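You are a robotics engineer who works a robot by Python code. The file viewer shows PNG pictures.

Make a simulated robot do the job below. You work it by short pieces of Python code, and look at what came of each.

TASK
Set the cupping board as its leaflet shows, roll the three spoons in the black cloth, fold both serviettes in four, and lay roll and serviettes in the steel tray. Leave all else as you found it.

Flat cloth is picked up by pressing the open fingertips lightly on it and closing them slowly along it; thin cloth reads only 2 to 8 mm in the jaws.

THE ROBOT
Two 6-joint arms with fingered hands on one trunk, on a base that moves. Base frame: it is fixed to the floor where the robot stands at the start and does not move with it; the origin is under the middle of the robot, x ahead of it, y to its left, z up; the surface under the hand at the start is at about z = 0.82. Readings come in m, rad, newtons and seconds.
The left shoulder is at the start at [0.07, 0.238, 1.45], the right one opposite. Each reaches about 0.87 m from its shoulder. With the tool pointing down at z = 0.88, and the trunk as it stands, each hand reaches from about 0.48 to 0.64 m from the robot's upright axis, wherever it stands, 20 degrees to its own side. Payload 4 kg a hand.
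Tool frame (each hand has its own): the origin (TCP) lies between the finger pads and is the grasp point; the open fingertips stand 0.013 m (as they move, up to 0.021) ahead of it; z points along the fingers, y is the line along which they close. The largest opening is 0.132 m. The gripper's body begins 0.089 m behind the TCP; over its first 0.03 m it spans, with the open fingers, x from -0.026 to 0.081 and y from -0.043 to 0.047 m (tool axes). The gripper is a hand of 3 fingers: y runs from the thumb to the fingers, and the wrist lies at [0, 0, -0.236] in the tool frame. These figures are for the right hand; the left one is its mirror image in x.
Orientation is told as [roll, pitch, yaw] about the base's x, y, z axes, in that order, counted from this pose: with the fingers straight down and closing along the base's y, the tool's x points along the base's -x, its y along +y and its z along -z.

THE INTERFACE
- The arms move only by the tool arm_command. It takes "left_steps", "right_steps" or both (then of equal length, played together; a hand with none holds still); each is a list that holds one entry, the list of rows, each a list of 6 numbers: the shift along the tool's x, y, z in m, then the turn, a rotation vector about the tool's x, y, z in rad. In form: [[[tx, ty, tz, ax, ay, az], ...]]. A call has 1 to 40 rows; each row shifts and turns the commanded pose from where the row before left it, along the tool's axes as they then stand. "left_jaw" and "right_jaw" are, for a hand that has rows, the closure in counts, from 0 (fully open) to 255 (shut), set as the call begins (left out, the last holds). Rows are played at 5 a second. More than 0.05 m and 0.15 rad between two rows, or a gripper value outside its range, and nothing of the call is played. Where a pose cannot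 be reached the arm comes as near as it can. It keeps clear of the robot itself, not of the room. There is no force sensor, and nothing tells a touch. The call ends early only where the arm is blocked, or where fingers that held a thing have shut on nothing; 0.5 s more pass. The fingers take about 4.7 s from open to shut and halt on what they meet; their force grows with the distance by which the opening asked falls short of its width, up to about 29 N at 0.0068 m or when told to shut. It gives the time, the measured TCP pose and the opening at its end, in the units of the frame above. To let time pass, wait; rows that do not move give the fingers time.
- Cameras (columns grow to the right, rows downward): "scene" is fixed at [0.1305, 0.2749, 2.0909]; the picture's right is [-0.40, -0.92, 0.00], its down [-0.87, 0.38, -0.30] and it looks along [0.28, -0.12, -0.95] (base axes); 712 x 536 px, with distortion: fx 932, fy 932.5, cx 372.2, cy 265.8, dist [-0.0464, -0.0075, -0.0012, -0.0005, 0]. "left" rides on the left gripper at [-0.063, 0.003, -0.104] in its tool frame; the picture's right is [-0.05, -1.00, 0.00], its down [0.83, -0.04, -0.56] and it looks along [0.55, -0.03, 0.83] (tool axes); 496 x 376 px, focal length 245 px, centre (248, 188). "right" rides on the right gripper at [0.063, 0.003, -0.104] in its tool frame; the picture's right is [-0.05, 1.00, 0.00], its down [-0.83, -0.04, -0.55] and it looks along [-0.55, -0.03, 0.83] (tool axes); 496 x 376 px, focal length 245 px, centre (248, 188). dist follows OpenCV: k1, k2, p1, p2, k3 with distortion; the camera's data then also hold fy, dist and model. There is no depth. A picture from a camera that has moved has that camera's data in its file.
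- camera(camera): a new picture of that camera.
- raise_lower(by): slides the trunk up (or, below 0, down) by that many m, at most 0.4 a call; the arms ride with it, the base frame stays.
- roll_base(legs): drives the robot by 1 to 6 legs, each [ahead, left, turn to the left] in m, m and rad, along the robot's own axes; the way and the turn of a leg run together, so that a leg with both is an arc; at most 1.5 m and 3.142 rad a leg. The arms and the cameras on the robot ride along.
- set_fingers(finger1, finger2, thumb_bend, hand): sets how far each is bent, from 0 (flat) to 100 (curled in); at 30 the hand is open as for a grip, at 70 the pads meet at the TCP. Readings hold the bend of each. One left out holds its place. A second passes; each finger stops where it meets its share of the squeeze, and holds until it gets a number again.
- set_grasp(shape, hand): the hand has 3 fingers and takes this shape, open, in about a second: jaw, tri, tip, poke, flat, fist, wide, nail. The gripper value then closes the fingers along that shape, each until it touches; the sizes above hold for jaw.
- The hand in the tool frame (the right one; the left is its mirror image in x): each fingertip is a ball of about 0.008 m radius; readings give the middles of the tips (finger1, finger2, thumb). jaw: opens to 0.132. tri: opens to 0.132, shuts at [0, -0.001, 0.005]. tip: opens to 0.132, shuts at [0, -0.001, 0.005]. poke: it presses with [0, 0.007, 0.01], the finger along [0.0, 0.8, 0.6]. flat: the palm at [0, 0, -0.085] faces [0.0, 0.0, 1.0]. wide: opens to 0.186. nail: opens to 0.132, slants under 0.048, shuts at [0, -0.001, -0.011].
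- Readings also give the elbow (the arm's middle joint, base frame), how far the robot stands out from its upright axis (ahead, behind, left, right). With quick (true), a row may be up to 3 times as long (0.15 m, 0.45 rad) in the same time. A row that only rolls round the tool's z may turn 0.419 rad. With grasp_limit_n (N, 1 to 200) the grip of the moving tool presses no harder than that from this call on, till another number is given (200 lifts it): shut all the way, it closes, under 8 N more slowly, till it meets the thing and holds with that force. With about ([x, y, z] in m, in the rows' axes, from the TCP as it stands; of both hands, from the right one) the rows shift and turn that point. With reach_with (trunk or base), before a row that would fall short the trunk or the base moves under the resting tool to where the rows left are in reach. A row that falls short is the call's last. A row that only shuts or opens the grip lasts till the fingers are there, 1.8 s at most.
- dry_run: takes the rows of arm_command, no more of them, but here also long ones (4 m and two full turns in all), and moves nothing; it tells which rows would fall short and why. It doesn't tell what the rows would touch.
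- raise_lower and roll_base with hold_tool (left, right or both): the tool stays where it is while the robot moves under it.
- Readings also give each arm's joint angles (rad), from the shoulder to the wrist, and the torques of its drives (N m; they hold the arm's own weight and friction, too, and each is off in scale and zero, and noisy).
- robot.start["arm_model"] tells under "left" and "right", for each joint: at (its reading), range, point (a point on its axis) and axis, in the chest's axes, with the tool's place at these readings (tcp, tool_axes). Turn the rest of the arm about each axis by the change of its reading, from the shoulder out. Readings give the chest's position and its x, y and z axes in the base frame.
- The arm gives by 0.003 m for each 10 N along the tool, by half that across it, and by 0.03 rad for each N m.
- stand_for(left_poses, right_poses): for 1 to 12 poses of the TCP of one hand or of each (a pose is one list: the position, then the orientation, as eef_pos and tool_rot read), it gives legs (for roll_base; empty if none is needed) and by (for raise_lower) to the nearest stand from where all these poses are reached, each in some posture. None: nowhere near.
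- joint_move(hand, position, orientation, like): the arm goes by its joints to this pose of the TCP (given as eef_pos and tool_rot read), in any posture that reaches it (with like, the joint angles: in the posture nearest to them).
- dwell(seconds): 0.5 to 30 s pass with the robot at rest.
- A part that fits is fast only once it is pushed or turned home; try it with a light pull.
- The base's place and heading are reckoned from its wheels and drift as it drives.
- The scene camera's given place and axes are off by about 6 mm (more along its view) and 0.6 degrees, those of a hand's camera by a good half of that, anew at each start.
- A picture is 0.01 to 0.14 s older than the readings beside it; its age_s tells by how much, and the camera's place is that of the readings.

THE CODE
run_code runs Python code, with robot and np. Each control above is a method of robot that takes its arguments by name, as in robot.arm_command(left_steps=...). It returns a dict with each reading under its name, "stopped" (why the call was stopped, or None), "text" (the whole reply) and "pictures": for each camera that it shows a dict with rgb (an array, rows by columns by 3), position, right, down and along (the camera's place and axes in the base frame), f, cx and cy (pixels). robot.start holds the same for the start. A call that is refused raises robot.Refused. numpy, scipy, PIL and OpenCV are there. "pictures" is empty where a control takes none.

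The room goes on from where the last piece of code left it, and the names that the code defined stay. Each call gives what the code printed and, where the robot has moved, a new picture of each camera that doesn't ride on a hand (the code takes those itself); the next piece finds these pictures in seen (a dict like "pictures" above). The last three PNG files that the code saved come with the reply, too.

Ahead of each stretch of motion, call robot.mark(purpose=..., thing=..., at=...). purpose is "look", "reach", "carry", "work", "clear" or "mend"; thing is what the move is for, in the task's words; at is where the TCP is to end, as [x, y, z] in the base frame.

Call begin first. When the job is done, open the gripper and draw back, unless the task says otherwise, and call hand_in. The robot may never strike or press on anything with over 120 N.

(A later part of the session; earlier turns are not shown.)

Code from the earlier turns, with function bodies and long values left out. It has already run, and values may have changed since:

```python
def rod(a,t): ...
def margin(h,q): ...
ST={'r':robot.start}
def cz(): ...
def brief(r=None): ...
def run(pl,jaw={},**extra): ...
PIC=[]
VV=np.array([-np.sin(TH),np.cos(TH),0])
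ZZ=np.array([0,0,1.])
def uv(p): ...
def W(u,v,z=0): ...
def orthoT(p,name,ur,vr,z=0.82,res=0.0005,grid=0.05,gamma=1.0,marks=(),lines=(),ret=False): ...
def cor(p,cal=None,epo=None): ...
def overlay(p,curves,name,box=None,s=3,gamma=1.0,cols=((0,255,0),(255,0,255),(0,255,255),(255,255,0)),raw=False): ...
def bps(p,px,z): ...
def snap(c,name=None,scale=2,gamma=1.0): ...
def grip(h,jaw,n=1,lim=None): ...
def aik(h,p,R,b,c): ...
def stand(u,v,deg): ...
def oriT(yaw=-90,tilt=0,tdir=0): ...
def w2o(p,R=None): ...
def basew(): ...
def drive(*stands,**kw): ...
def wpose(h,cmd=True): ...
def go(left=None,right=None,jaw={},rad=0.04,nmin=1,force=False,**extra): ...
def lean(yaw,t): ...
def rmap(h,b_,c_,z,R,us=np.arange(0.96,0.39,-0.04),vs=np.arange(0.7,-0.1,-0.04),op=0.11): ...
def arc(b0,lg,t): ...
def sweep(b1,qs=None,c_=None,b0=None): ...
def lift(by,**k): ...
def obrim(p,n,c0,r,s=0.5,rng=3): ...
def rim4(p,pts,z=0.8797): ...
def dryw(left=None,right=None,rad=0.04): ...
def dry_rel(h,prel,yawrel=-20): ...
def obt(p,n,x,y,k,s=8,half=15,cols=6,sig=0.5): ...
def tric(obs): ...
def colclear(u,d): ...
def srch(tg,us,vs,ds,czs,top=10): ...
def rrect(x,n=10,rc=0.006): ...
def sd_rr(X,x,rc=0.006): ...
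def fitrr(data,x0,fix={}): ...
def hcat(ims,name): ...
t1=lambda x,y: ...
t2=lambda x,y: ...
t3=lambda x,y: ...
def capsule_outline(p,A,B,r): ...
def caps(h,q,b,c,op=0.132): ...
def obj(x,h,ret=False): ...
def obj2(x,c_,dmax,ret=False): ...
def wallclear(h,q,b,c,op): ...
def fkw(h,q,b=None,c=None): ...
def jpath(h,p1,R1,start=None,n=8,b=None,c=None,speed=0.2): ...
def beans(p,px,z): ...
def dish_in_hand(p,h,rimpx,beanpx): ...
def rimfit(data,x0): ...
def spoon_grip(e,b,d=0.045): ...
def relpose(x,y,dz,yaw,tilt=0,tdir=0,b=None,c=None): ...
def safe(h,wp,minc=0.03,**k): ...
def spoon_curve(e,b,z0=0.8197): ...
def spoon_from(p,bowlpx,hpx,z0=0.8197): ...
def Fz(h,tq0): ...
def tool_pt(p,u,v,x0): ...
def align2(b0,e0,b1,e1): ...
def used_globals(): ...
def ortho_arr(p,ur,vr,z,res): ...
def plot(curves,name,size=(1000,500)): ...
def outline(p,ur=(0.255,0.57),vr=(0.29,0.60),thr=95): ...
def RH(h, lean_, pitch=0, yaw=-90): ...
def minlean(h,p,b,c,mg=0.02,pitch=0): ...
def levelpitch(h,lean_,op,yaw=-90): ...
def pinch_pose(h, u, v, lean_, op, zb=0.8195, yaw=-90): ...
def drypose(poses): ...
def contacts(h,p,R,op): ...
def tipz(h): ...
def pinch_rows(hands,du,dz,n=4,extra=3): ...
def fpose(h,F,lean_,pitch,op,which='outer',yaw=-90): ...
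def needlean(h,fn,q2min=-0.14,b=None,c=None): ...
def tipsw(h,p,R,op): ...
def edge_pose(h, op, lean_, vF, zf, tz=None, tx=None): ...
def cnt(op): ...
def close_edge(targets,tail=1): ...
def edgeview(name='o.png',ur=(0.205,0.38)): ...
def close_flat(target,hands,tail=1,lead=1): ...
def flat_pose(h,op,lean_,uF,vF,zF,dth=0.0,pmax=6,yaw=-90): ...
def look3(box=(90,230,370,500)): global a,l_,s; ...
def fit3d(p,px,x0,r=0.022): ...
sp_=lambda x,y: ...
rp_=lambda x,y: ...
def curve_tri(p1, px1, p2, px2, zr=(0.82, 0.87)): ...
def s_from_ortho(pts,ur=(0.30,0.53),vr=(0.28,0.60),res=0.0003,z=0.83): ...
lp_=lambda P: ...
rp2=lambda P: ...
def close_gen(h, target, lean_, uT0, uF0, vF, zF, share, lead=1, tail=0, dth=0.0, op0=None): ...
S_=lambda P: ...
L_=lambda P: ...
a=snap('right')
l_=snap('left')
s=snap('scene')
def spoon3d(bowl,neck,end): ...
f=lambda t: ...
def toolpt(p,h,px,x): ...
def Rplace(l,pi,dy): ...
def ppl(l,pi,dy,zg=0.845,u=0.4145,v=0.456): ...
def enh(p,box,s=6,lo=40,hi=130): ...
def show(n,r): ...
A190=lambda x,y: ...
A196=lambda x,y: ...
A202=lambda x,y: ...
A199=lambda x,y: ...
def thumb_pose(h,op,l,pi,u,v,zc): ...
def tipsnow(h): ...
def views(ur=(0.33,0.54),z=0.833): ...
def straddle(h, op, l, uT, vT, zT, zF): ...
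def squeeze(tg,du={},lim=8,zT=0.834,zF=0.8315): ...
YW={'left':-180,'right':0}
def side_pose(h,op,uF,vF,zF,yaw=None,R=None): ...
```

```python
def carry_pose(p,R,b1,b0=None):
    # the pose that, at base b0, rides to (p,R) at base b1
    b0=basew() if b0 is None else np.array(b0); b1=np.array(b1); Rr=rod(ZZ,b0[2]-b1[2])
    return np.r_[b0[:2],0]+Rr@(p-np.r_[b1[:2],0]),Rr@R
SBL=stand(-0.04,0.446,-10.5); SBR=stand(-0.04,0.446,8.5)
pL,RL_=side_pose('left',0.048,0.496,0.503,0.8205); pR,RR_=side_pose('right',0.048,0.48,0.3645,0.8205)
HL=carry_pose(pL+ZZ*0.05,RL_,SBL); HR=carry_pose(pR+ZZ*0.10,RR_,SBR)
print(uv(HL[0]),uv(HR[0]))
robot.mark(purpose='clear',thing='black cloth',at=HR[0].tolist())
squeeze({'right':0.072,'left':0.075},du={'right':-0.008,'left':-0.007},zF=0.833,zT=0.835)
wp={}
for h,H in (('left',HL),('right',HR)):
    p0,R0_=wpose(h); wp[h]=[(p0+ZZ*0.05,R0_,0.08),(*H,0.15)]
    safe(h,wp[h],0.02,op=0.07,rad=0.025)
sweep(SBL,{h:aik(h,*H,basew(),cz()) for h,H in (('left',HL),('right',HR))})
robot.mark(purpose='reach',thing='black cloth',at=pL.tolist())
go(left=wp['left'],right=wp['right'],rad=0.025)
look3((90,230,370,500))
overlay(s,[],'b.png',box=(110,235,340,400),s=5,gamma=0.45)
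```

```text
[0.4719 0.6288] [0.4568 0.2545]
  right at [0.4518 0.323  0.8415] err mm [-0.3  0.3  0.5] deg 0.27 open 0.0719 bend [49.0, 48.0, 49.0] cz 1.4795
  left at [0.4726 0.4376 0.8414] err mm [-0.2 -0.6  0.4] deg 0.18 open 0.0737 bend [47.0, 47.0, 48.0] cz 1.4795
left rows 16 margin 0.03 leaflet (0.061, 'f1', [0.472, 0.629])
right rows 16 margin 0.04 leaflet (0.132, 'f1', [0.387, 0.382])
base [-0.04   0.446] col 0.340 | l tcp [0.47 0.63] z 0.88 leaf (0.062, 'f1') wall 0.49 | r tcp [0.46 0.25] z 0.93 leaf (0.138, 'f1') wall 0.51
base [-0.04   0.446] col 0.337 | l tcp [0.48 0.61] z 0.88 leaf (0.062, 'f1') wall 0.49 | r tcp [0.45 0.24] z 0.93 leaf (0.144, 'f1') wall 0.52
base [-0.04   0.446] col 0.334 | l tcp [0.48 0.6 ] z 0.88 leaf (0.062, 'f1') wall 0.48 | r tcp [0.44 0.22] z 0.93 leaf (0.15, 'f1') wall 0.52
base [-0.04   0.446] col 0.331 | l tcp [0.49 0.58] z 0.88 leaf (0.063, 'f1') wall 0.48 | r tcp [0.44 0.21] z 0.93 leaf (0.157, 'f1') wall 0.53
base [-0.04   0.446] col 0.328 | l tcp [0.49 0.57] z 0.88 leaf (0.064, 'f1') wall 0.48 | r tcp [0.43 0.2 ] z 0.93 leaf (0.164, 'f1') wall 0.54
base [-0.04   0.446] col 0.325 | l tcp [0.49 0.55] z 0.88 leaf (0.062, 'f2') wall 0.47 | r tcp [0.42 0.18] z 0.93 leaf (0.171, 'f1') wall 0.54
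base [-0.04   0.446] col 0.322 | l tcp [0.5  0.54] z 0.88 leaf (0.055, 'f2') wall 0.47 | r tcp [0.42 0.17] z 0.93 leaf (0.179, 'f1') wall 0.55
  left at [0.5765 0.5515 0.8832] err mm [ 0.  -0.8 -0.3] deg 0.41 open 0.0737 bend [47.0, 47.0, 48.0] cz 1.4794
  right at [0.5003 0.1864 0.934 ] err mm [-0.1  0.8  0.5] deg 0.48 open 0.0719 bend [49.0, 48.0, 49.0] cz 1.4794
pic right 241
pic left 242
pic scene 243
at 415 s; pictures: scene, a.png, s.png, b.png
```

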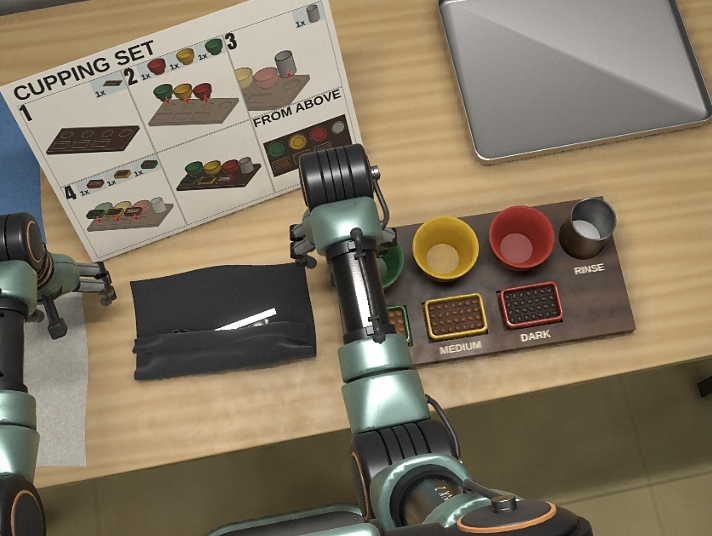

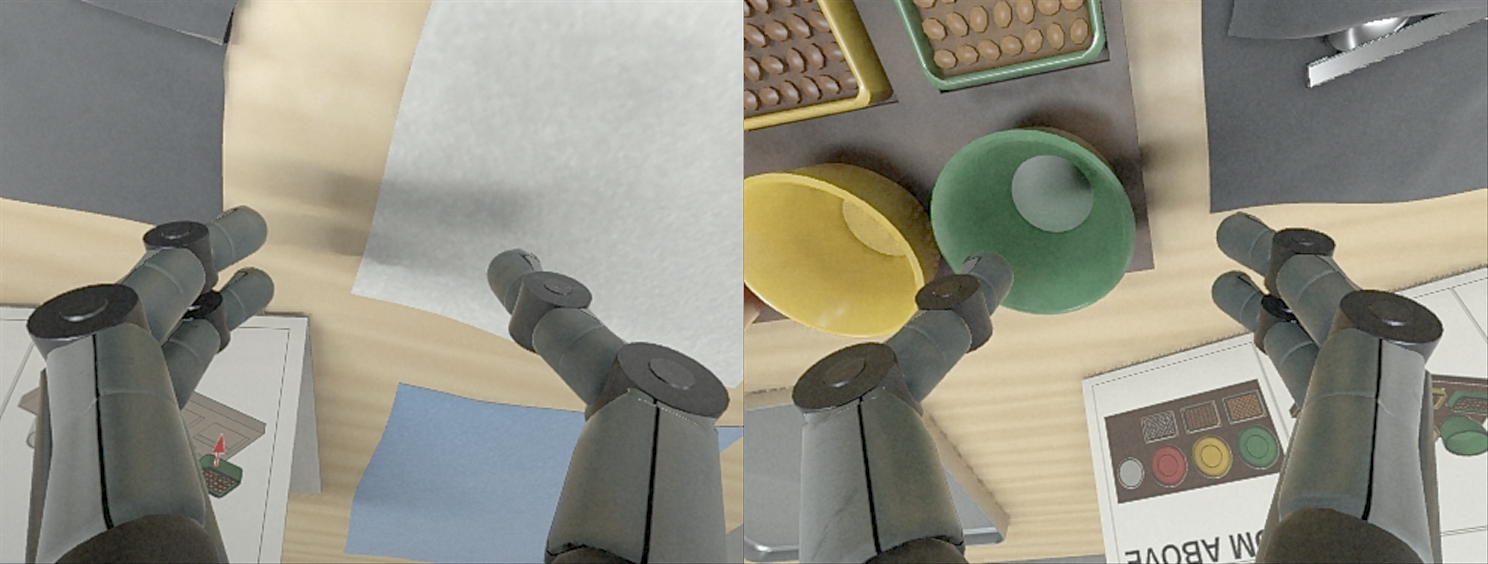

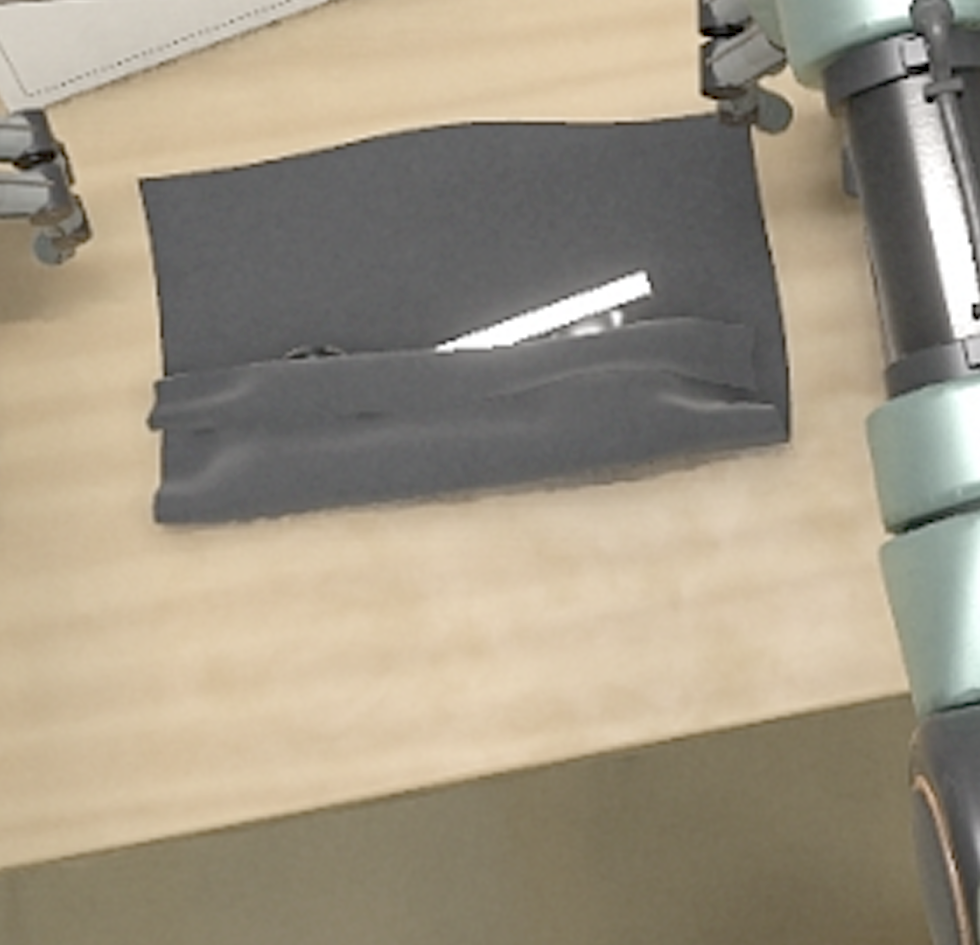

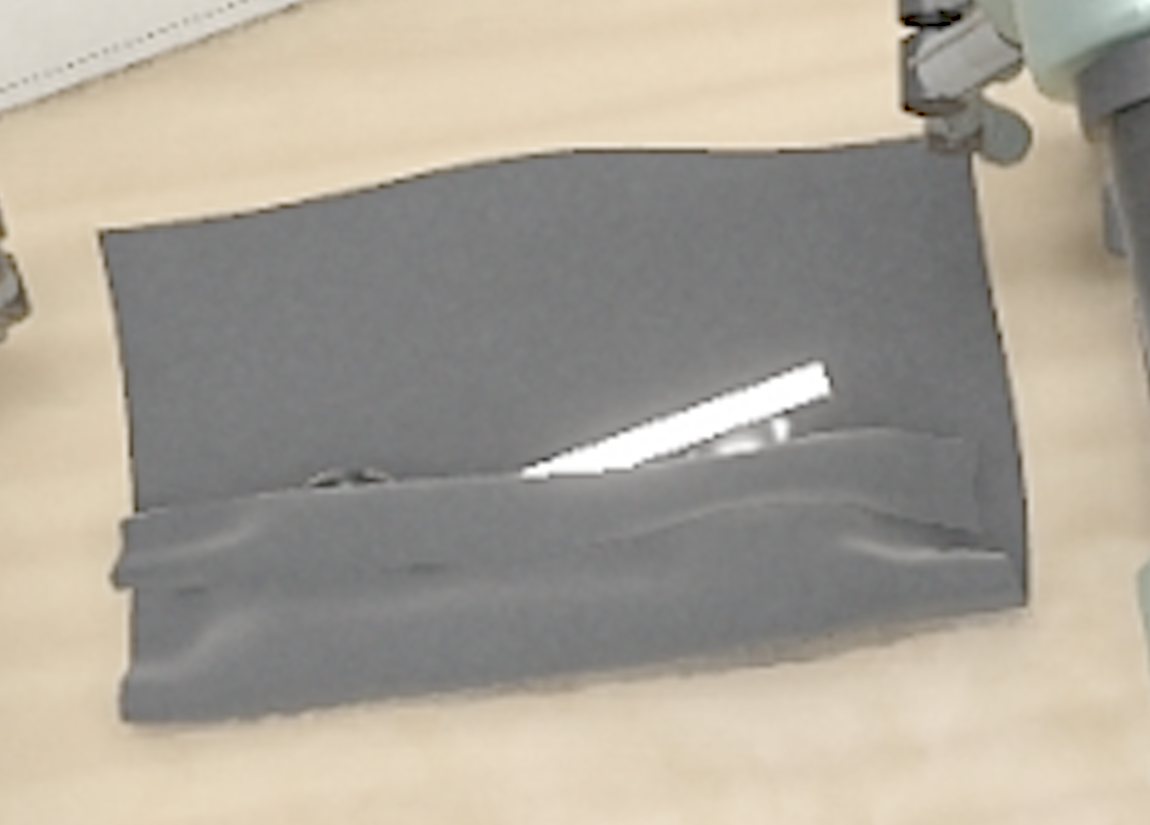

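```python
robot.mark(purpose='reach',thing='black cloth',at=pL.tolist())
drive(SBL)
look3((90,230,370,500))
orthoT(cor(s),'s.png',(0.33,0.54),(0.29,0.60),z=0.8205,res=0.00025,grid=0.01,gamma=0.5)
orthoT(cor(l_),'b.png',(0.42,0.56),(0.46,0.66),z=0.8205,res=0.0002,grid=0.01,gamma=0.6)
print(uv(wpose('left')[0]))
```

```text
legs [[-0.     0.    -0.179]] stopped None now [-0.0441  0.4422] deg -10.8 ep 22 t 416.2
pic right 244
pic left 245
pic scene 246
[0.4962 0.5354]
at 416 s; pictures: scene, a.png, s.png, b.png
```

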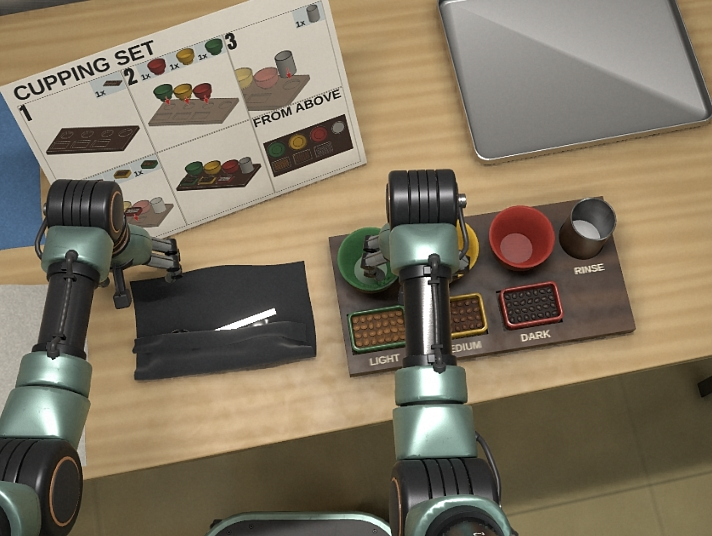

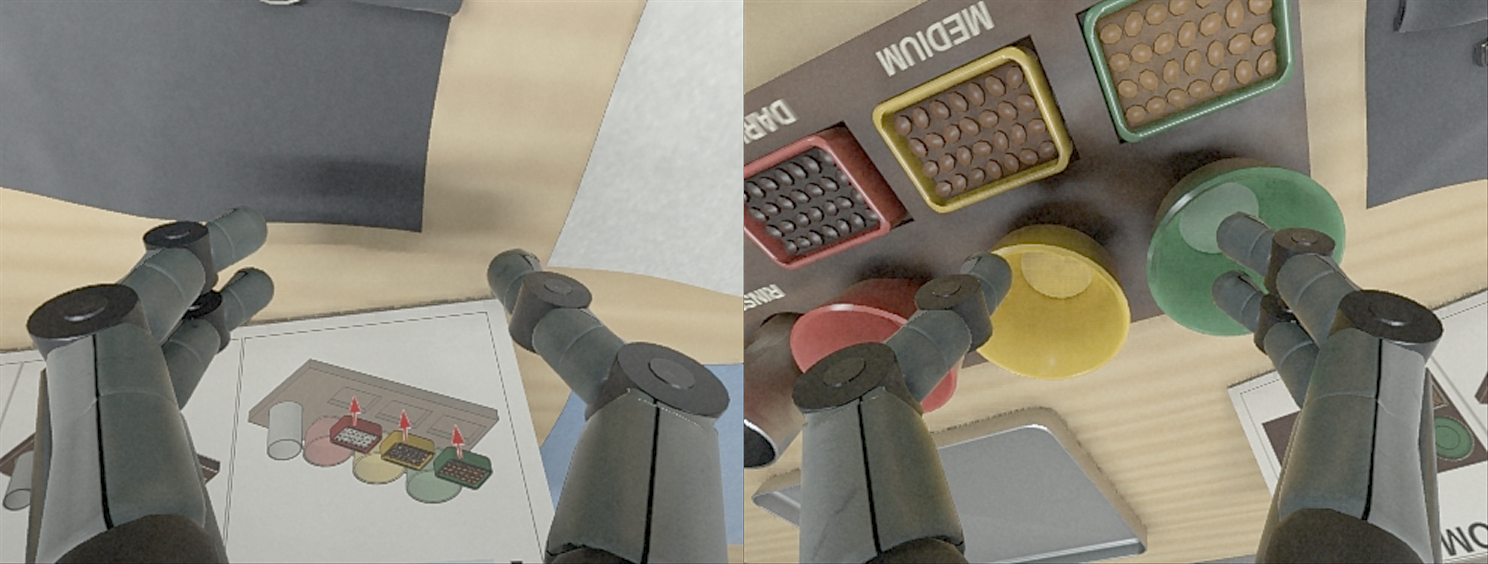

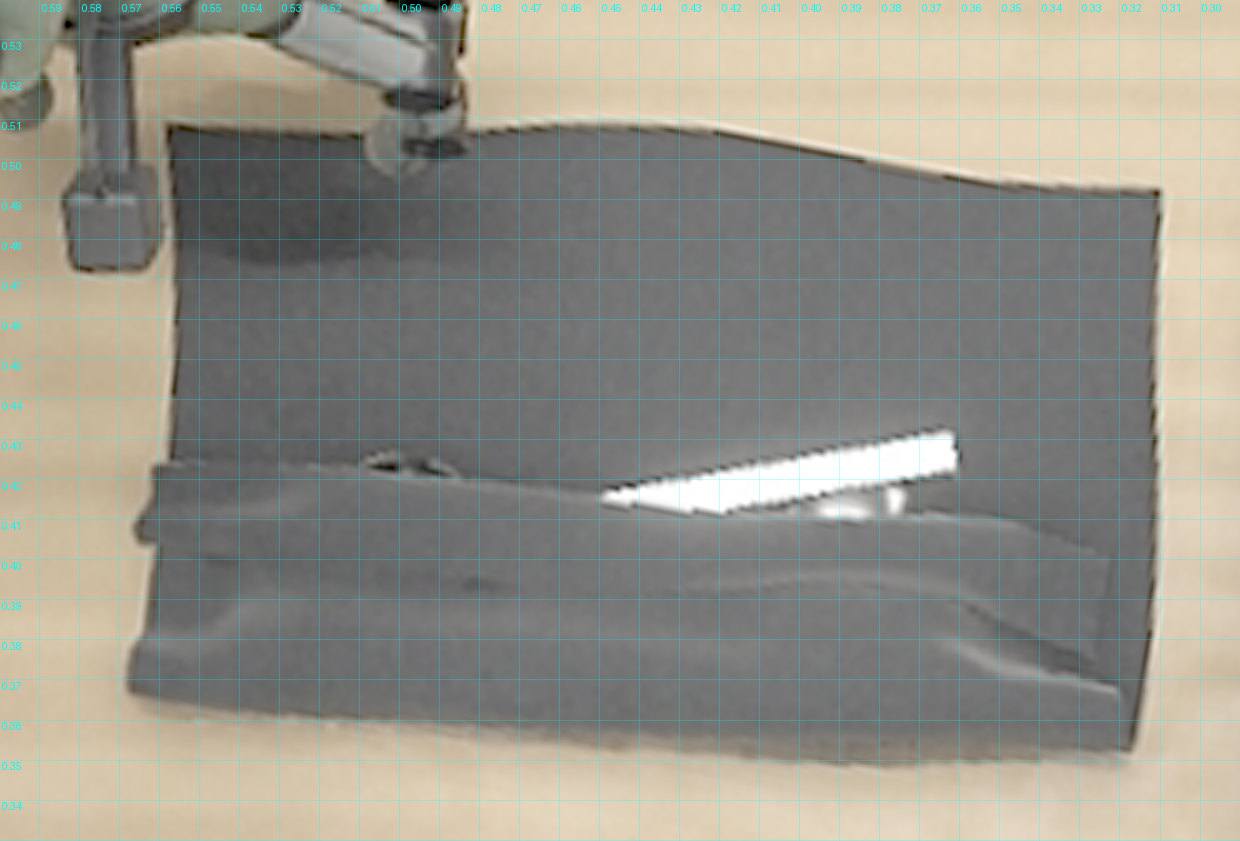

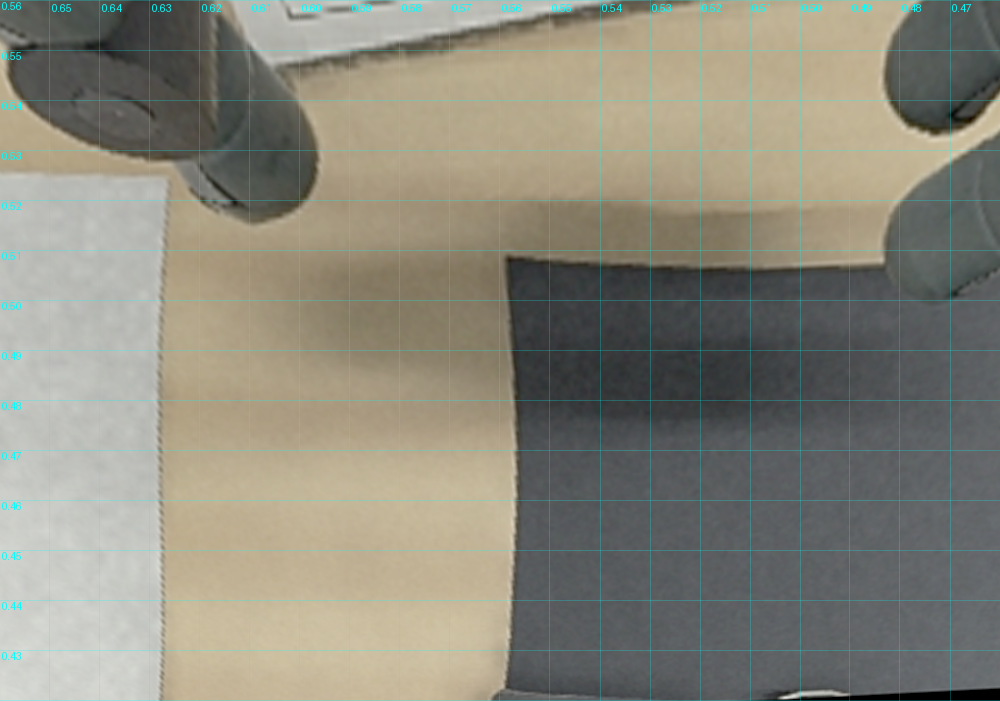

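```python
SP={'left':dict(uF=0.492,vF=0.504,zF=0.8205)}
pL,RL_=side_pose('left',0.046,**SP['left'])
robot.mark(purpose='reach',thing='black cloth',at=pL.tolist())
go(left=[(pL+ZZ*0.008,RL_,0.05),(pL,RL_,0.02)],jaw={'left':cnt(0.046)},nmin=7,rad=0.003)
l_=snap('left'); print(np.array(tipsnow('left')),ST['r']['left_fingertips'])
overlay(l_,[],'a.png',s=2.5,gamma=0.55)
```

```text
left at [0.5807 0.4553 0.8354] err mm [-0.3 -1.3  1.9] deg 0.12 open 0.0453 bend [56.0, 56.0, 56.0] cz 1.4796
pic left 247
[[0.4803 0.5036 0.829 ]
 [0.5038 0.5042 0.8284]
 [0.4918 0.5667 0.8295]] [[-0.0117, 0.0314, 0.0045], [0.0118, 0.0308, 0.0051], [-0.0002, -0.0317, 0.004]]
at 418 s; pictures: scene, a.png
```

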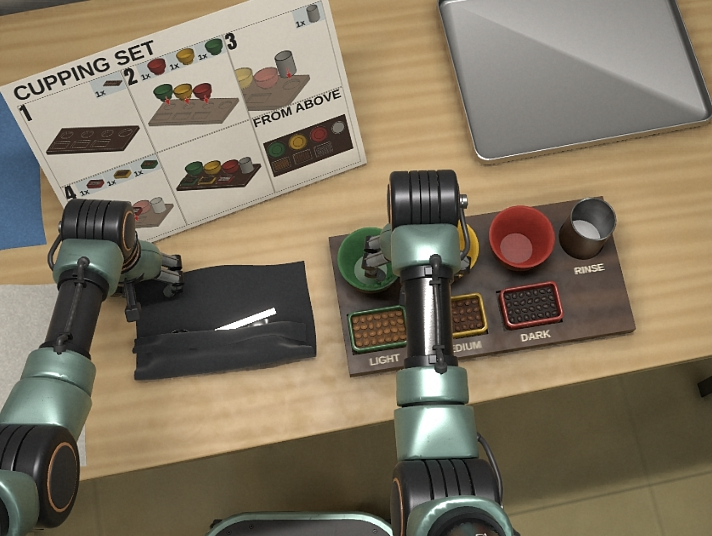

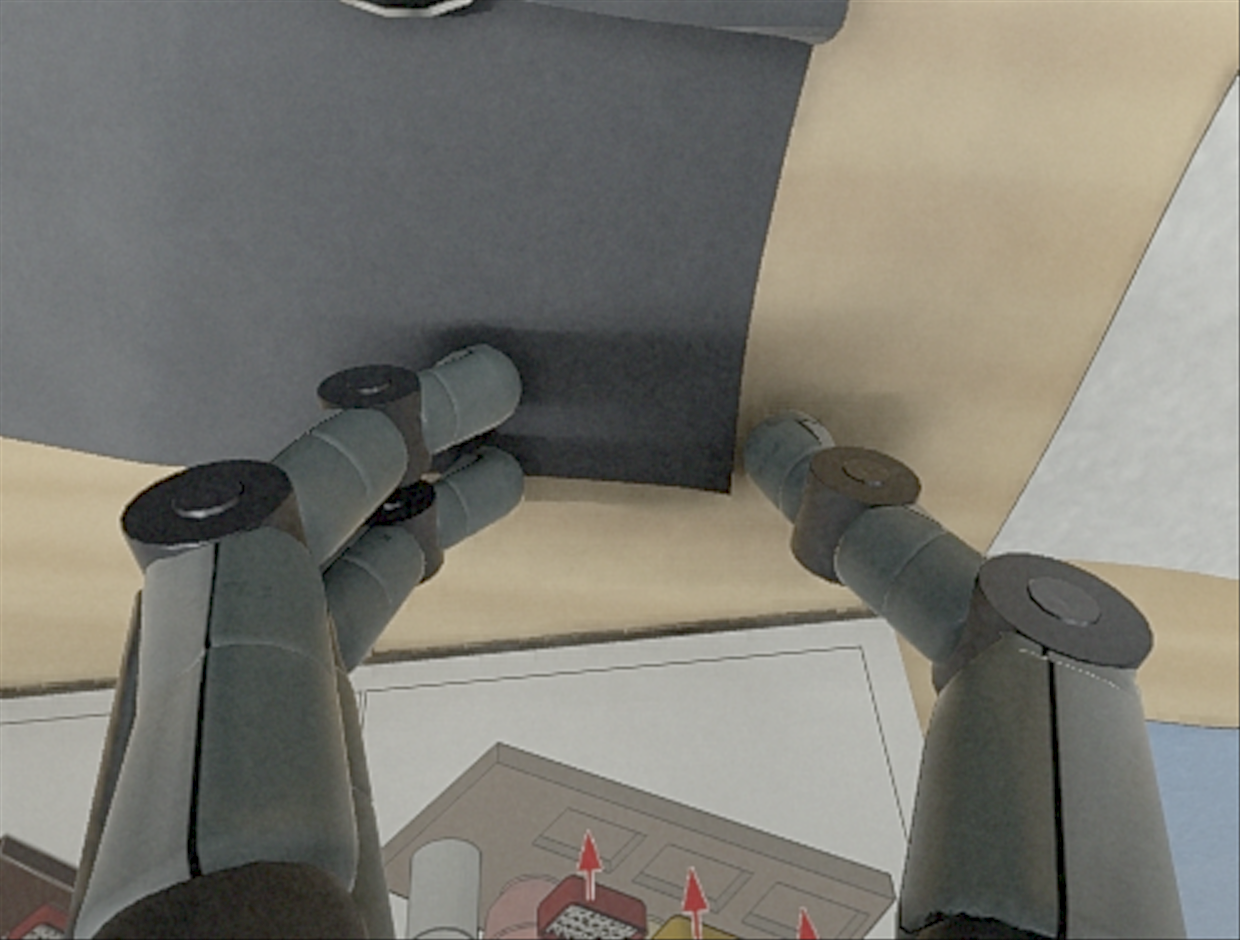

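```python
def side_close(h,target,lead=1,tail=1,lim=8,R=None):
    o0=ST['r'][h+'_opening']; n=int(np.ceil((o0-target)/0.0056))+tail
    pl={h:[w2o(*side_pose(h,max(target,o0-0.0056*(k+lead)),**SP[h],R=R)) for k in range(1,n+1)]}
    return run(pl,{h:cnt(target) if target>0 else 255},grasp_limit_n=lim)
robot.mark(purpose='work',thing='black cloth',at=W(0.492,0.512,0.834).tolist())
side_close('left',0.016)
l_=snap('left'); print(np.array(tipsnow('left')),ST['r']['left_fingertips'])
overlay(l_,[],'a.png',s=2.5,gamma=0.55)
```

```text
left at [0.5781 0.4414 0.834 ] err mm [-0.4 -0.4  0.5] deg 0.17 open 0.0128 bend [68.0, 68.0, 67.0] cz 1.4795
pic left 248
[[0.4796 0.5074 0.8293]
 [0.504  0.5079 0.8296]
 [0.4921 0.5314 0.8307]] [[-0.0124, 0.0126, 0.0042], [0.012, 0.0121, 0.0039], [0.0001, -0.0114, 0.0028]]
at 420 s; pictures: scene, a.png
```

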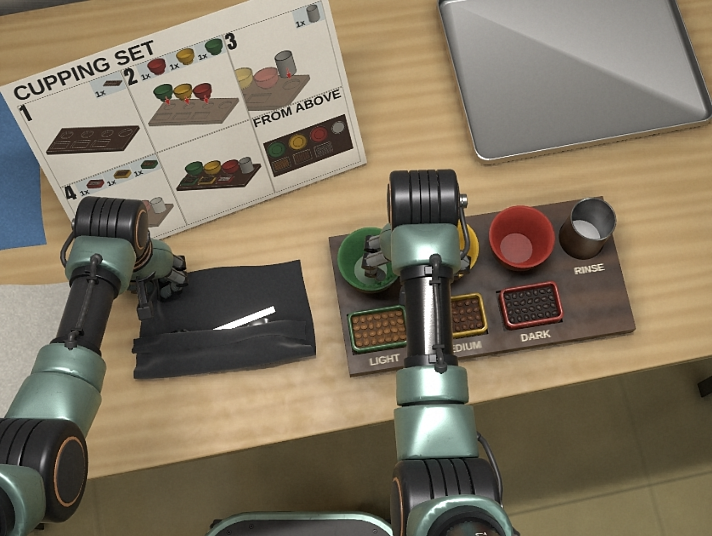

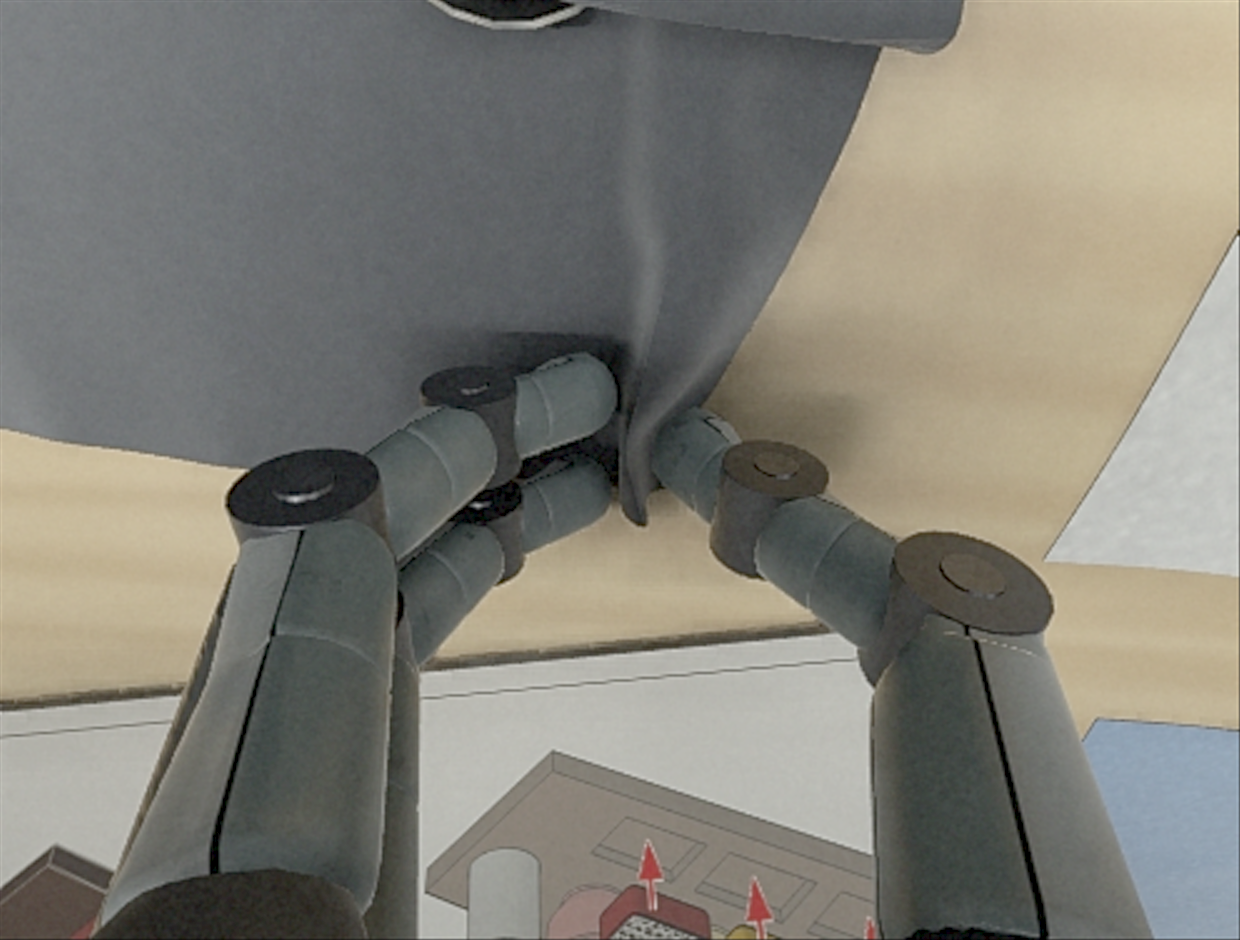

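```python
grip('left',255,1,lim=8)
def RS(h,lean_,pitch=0):
    # side pinch: closing along v; wrist leans outward by lean_, toward the near side for pitch<0
    sg=1 if h=='right' else -1
    return rod(VV,np.radians(pitch))@oriT(YW[h],lean_,90*sg)
def needl(h,fn,b=None,c=None,q2min=-0.14):
    b=basew() if b is None else np.array(b); c=c or cz()
    for l in np.arange(0,75,0.5):
        q=aik(h,*fn(l),b,c)
        if q is not None and q[1]>=q2min and np.delete(margin(h,q),1).min()>0.03: return float(l)
SBR=stand(-0.044,0.442,9.0)
for u_,z_,pi in ((0.485,0.86,0),(0.48,0.86,-10),(0.47,0.87,-15)):
    print(u_,z_,pi,needl('left',lambda l:(W(u_,0.52,z_),RS('left',l,pi)),b=SBR))
print(aik('right',*side_pose('right',0,0.476,0.3645,0.8205),SBR,cz()))
l_=snap('left'); overlay(l_,[],'a.png',s=2.5,gamma=0.55)
```

```text
grip left t 420.6 open 0.0077 bend [71.0, 71.0, 68.0] tips [[-0.0113, 0.0071, 0.0041], [0.0117, 0.008, 0.0029], [0.0002, -0.0067, 0.0015]] None
0.485 0.86 0 None
0.48 0.86 -10 40.0
0.47 0.87 -15 41.0
[ 0.3569 -0.1335  0.      0.9    -0.1339 -1.2631 -1.3259]
pic left 249
at 421 s; pictures: scene, a.png
```

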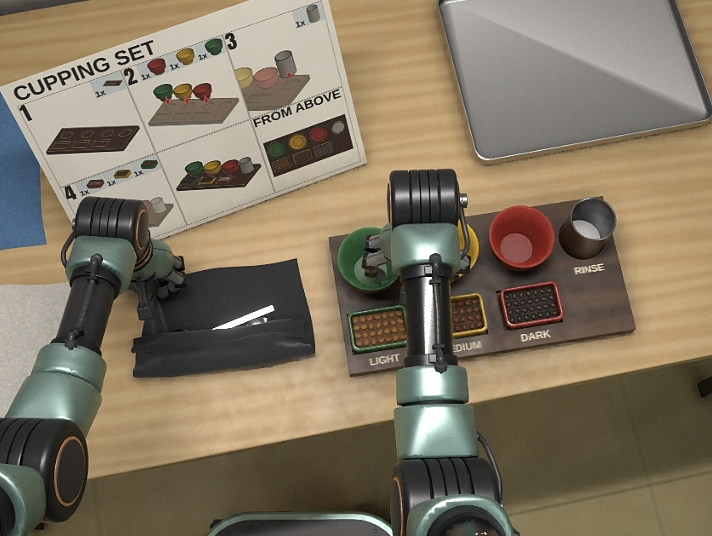

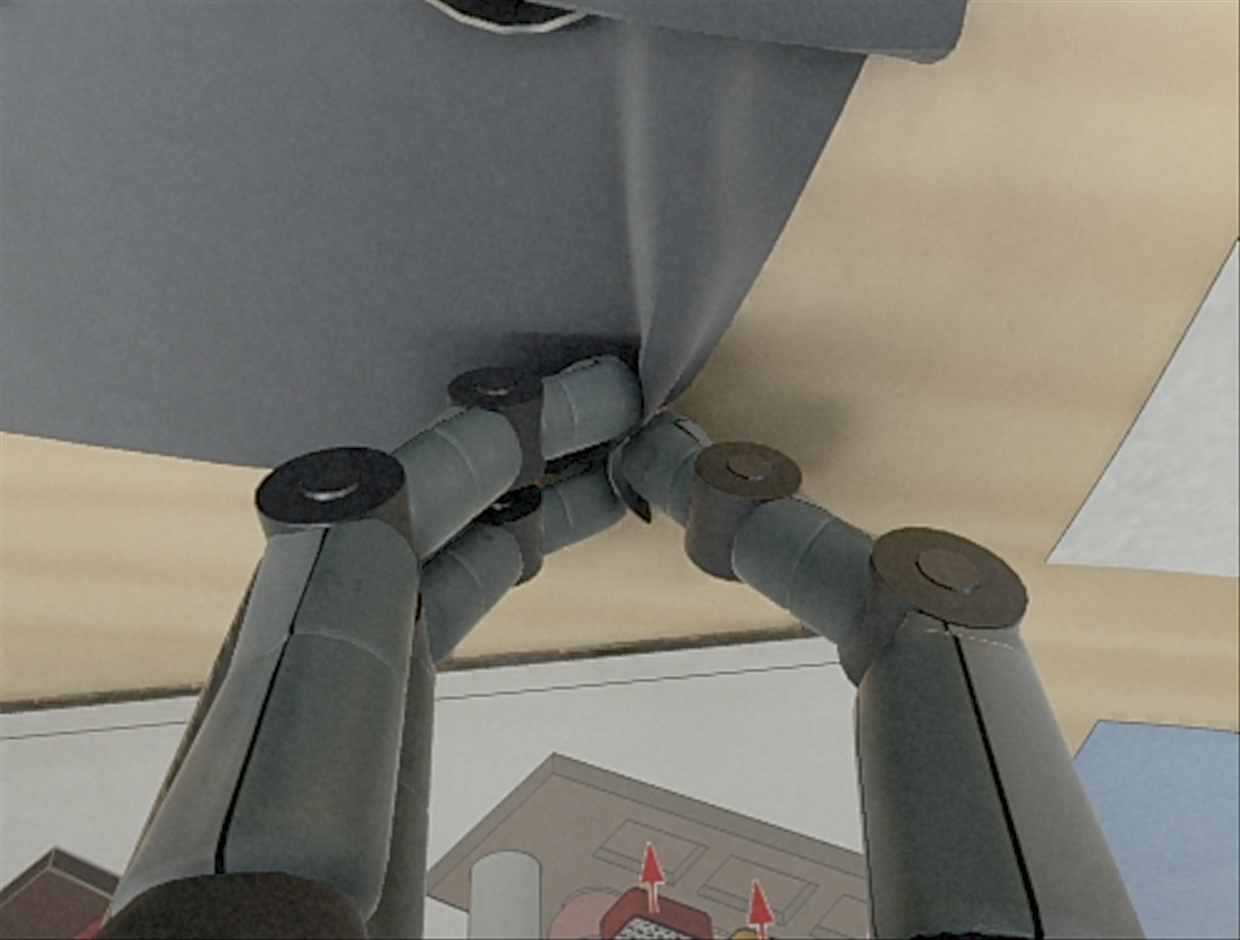

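```python
p0,R0_=wpose('left'); print(uv(p0))
PLH=W(0.487,0.515,0.852); RLH=RS('left',44,-13)
print(aik('left',PLH,RLH,SBR,cz()),aik('left',PLH,RLH,basew(),cz()))
wpl=[(p0+ZZ*0.008,R0_,0.03),(PLH,RLH,0.05)]
safe('left',wpl,0.02,op=0.01,rad=0.003)
robot.mark(purpose='work',thing='black cloth',at=PLH.tolist())
go(left=wpl,rad=0.003,nmin=8)
robot.mark(purpose='reach',thing='black cloth',at=W(0.478,0.335,0.834).tolist())
drive(SBR,hold_tool='left')
look3((90,230,370,500))
orthoT(cor(a),'b.png',(0.40,0.54),(0.24,0.42),z=0.8205,res=0.0002,grid=0.01,gamma=0.6)
print(uv(wpose('right')[0]),uv(wpose('left')[0]),ST['r']['left_opening'])
```

```text
[0.492 0.52 ]
None [ 0.2207  0.1626  0.      0.9006  1.0706 -1.0544 -2.0216]
left rows 9 margin 0.06 leaflet (0.045, 'f1', [0.492, 0.52])
  left at [0.5731 0.4373 0.8523] err mm [ 0.3 -0.3  0.3] deg 0.28 open 0.0055 bend [71.0, 71.0, 71.0] cz 1.4795
legs [[0.    0.    0.345]] stopped None now [-0.0416  0.4466] deg 3.6 ep 23 t 425.5
pic right 250
pic left 251
pic scene 252
[0.468  0.2882] [0.4875 0.5135] 0.0055
at 426 s; pictures: scene, a.png, s.png, b.png
```

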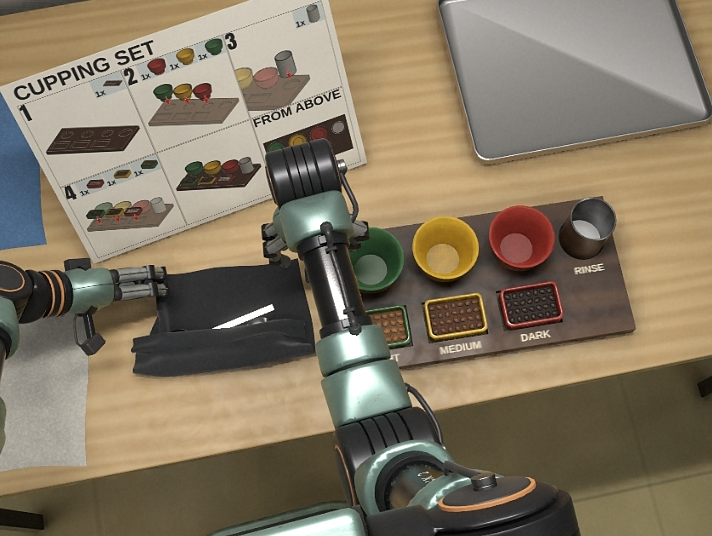

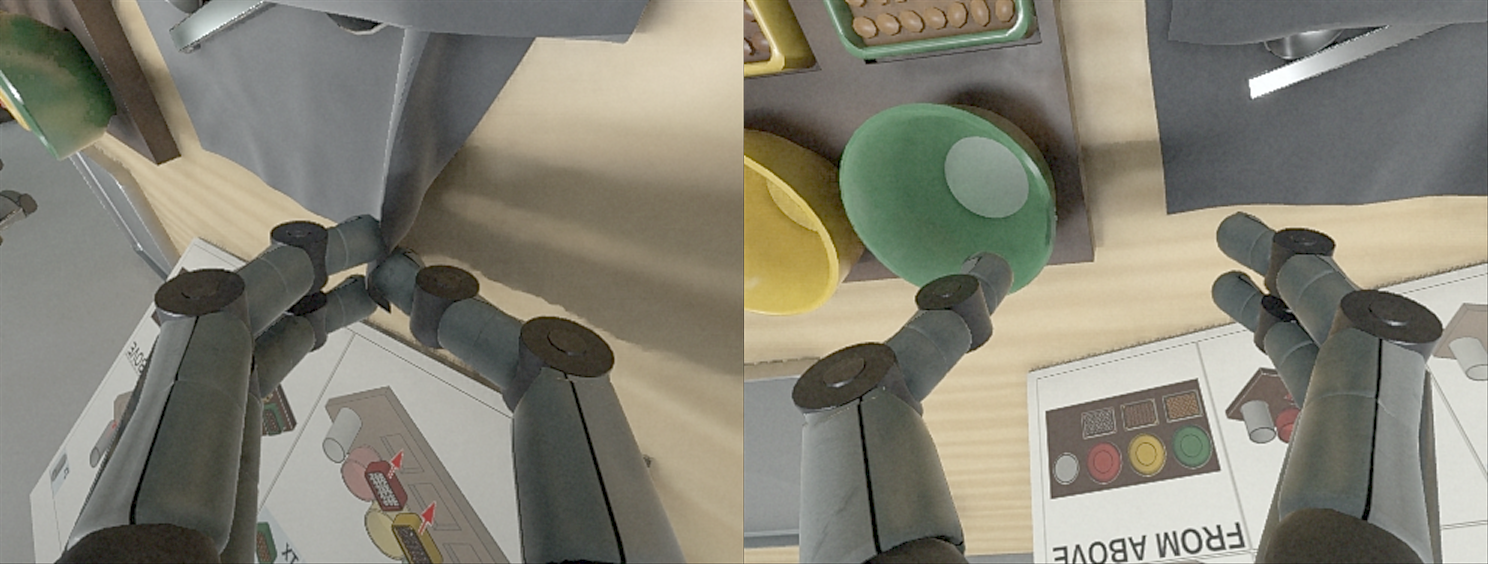

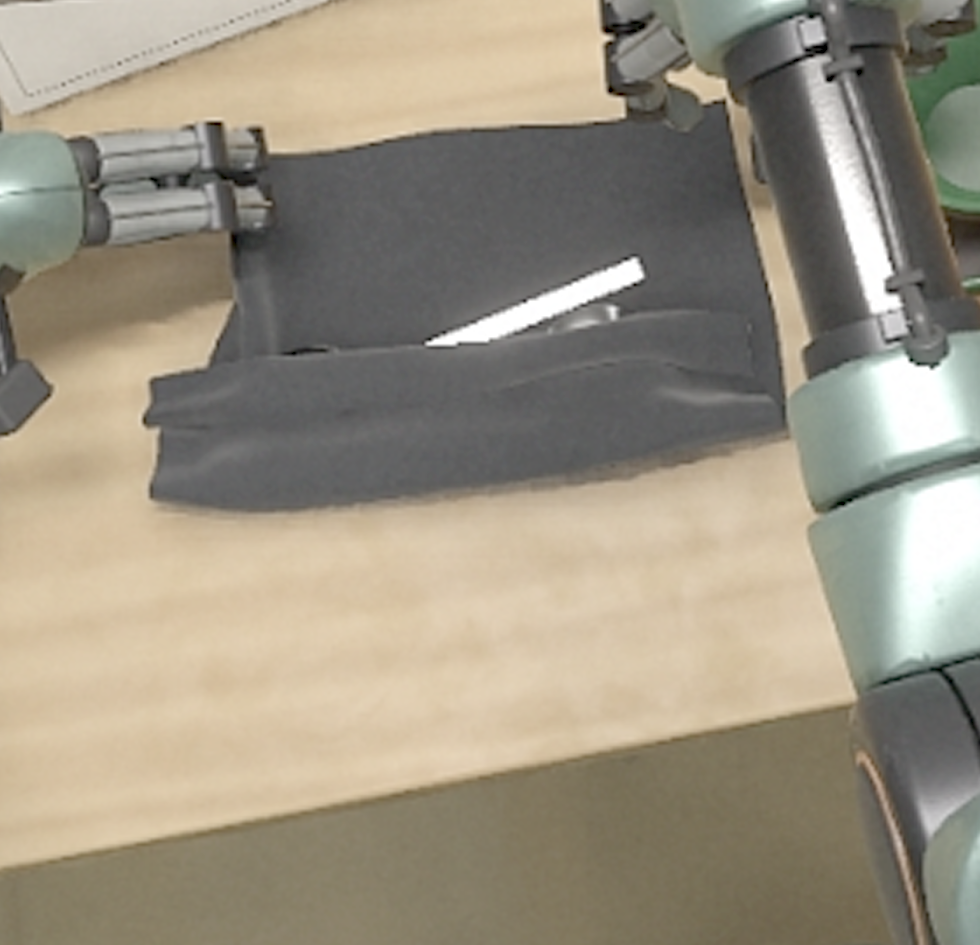

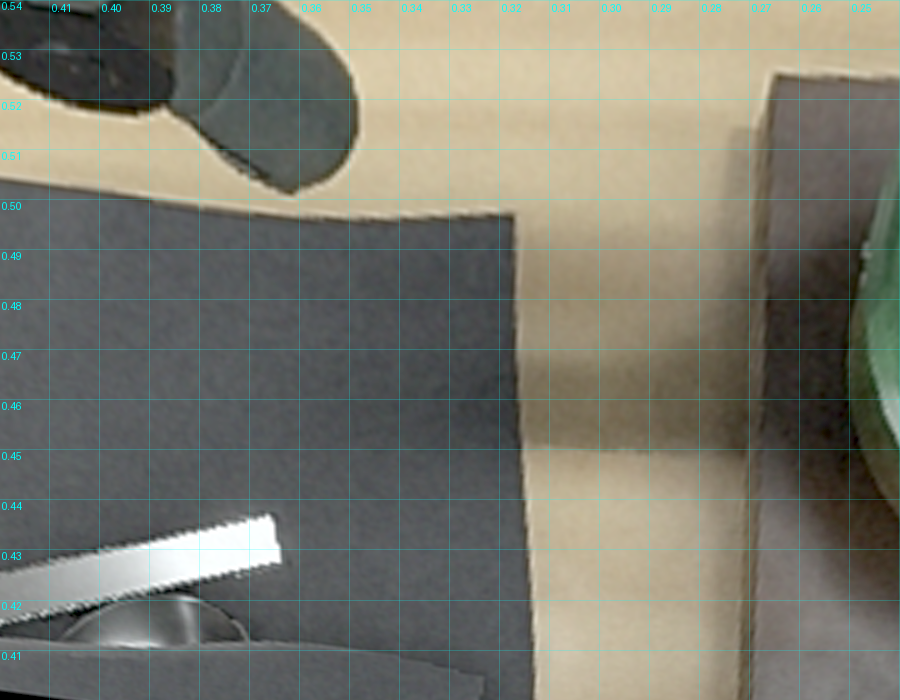

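```python
brief()
SP['right']=dict(uF=0.481,vF=0.369,zF=0.8205)
pl_,Rl_=wpose('left')
for u_,v_,d in ((-0.03,0.48,3.6),(-0.02,0.49,3.6),(-0.03,0.50,2),(-0.02,0.515,0),(-0.03,0.515,0),(-0.01,0.48,4.5)):
    b=stand(u_,v_,d); ql=aik('left',pl_,Rl_,b,cz()); qr=aik('right',*side_pose('right',0.012,**SP['right']),b,cz())
    print(u_,v_,d,None if ql is None else ql.round(2),qr.round(2))
```

```text
t 425.5 stopped None base [0.0401, 0.4566, -0.101] cz 1.4794 out [0.56, 0.27, 0.3, 0.3]
  left [0.573, 0.4361, 0.8516] [0.766, 0.225, 2.974] open 0.0055 bend [71.0, 71.0, 71.0] q [0.515, -0.059, 0.0, 0.478, 0.885, -1.026, -2.196]
  right [0.5169, 0.217, 0.9334] [-0.007, 0.004, -0.251] open 0.0719 bend [49.0, 48.0, 49.0] q [0.258, -0.124, 0.0, 1.379, -0.126, -1.639, -1.4]
-0.03 0.48 3.6 [ 0.47 -0.12  0.    0.53  0.83 -1.   -2.15] [ 0.37 -0.15  0.    0.88 -0.15 -1.25 -1.41]
-0.02 0.49 3.6 [ 0.41 -0.14  0.    0.62  0.79 -1.01 -2.11] [ 0.32 -0.14  0.    0.95 -0.14 -1.28 -1.43]
-0.03 0.5 2 [ 0.44 -0.13  0.    0.58  0.81 -0.98 -2.11] [ 0.38 -0.14  0.    0.86 -0.14 -1.25 -1.44]
-0.02 0.515 0 [ 0.35 -0.13  0.    0.72  0.78 -1.   -2.05] [ 0.36 -0.14  0.    0.89 -0.14 -1.26 -1.47]
-0.03 0.515 0 [ 0.4  -0.13  0.    0.64  0.8  -0.98 -2.07] [ 0.41 -0.14  0.    0.82 -0.14 -1.24 -1.47]
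-0.01 0.48 4.5 [ 0.37 -0.13  0.    0.69  0.77 -1.04 -2.1 ] [ 0.27 -0.15  0.    1.02 -0.15 -1.3  -1.41]
at 426 s; pictures: none, as the robot has not moved
```

```python
robot.mark(purpose='reach',thing='black cloth',at=W(0.481,0.338,0.834).tolist())
drive(stand(-0.025,0.491,3.6),hold_tool='left')
pR,RR_=side_pose('right',0.046,**SP['right'])
go(right=[(pR+ZZ*0.035,RR_,0.08)],jaw={'right':cnt(0.046)},nmin=6)
look3((90,230,370,500))
orthoT(cor(a),'b.png',(0.40,0.54),(0.24,0.42),z=0.8205,res=0.0002,grid=0.01,gamma=0.6)
print(uv(wpose('right')[0]),uv(wpose('left')[0]),ST['r']['left_opening'])
```

```text
legs [[ 0.019  0.043 -0.   ]] stopped None now [-0.0252  0.4902] deg 3.4 ep 24 t 427.3
  right at [0.538  0.2644 0.8688] err mm [0.1 0.4 0.3] deg 0.28 open 0.0453 bend [56.0, 56.0, 56.0] cz 1.4795
pic right 253
pic left 254
pic scene 255
[0.481 0.338] [0.4872 0.5123] 0.0055
at 429 s; pictures: scene, a.png, s.png, b.png
```

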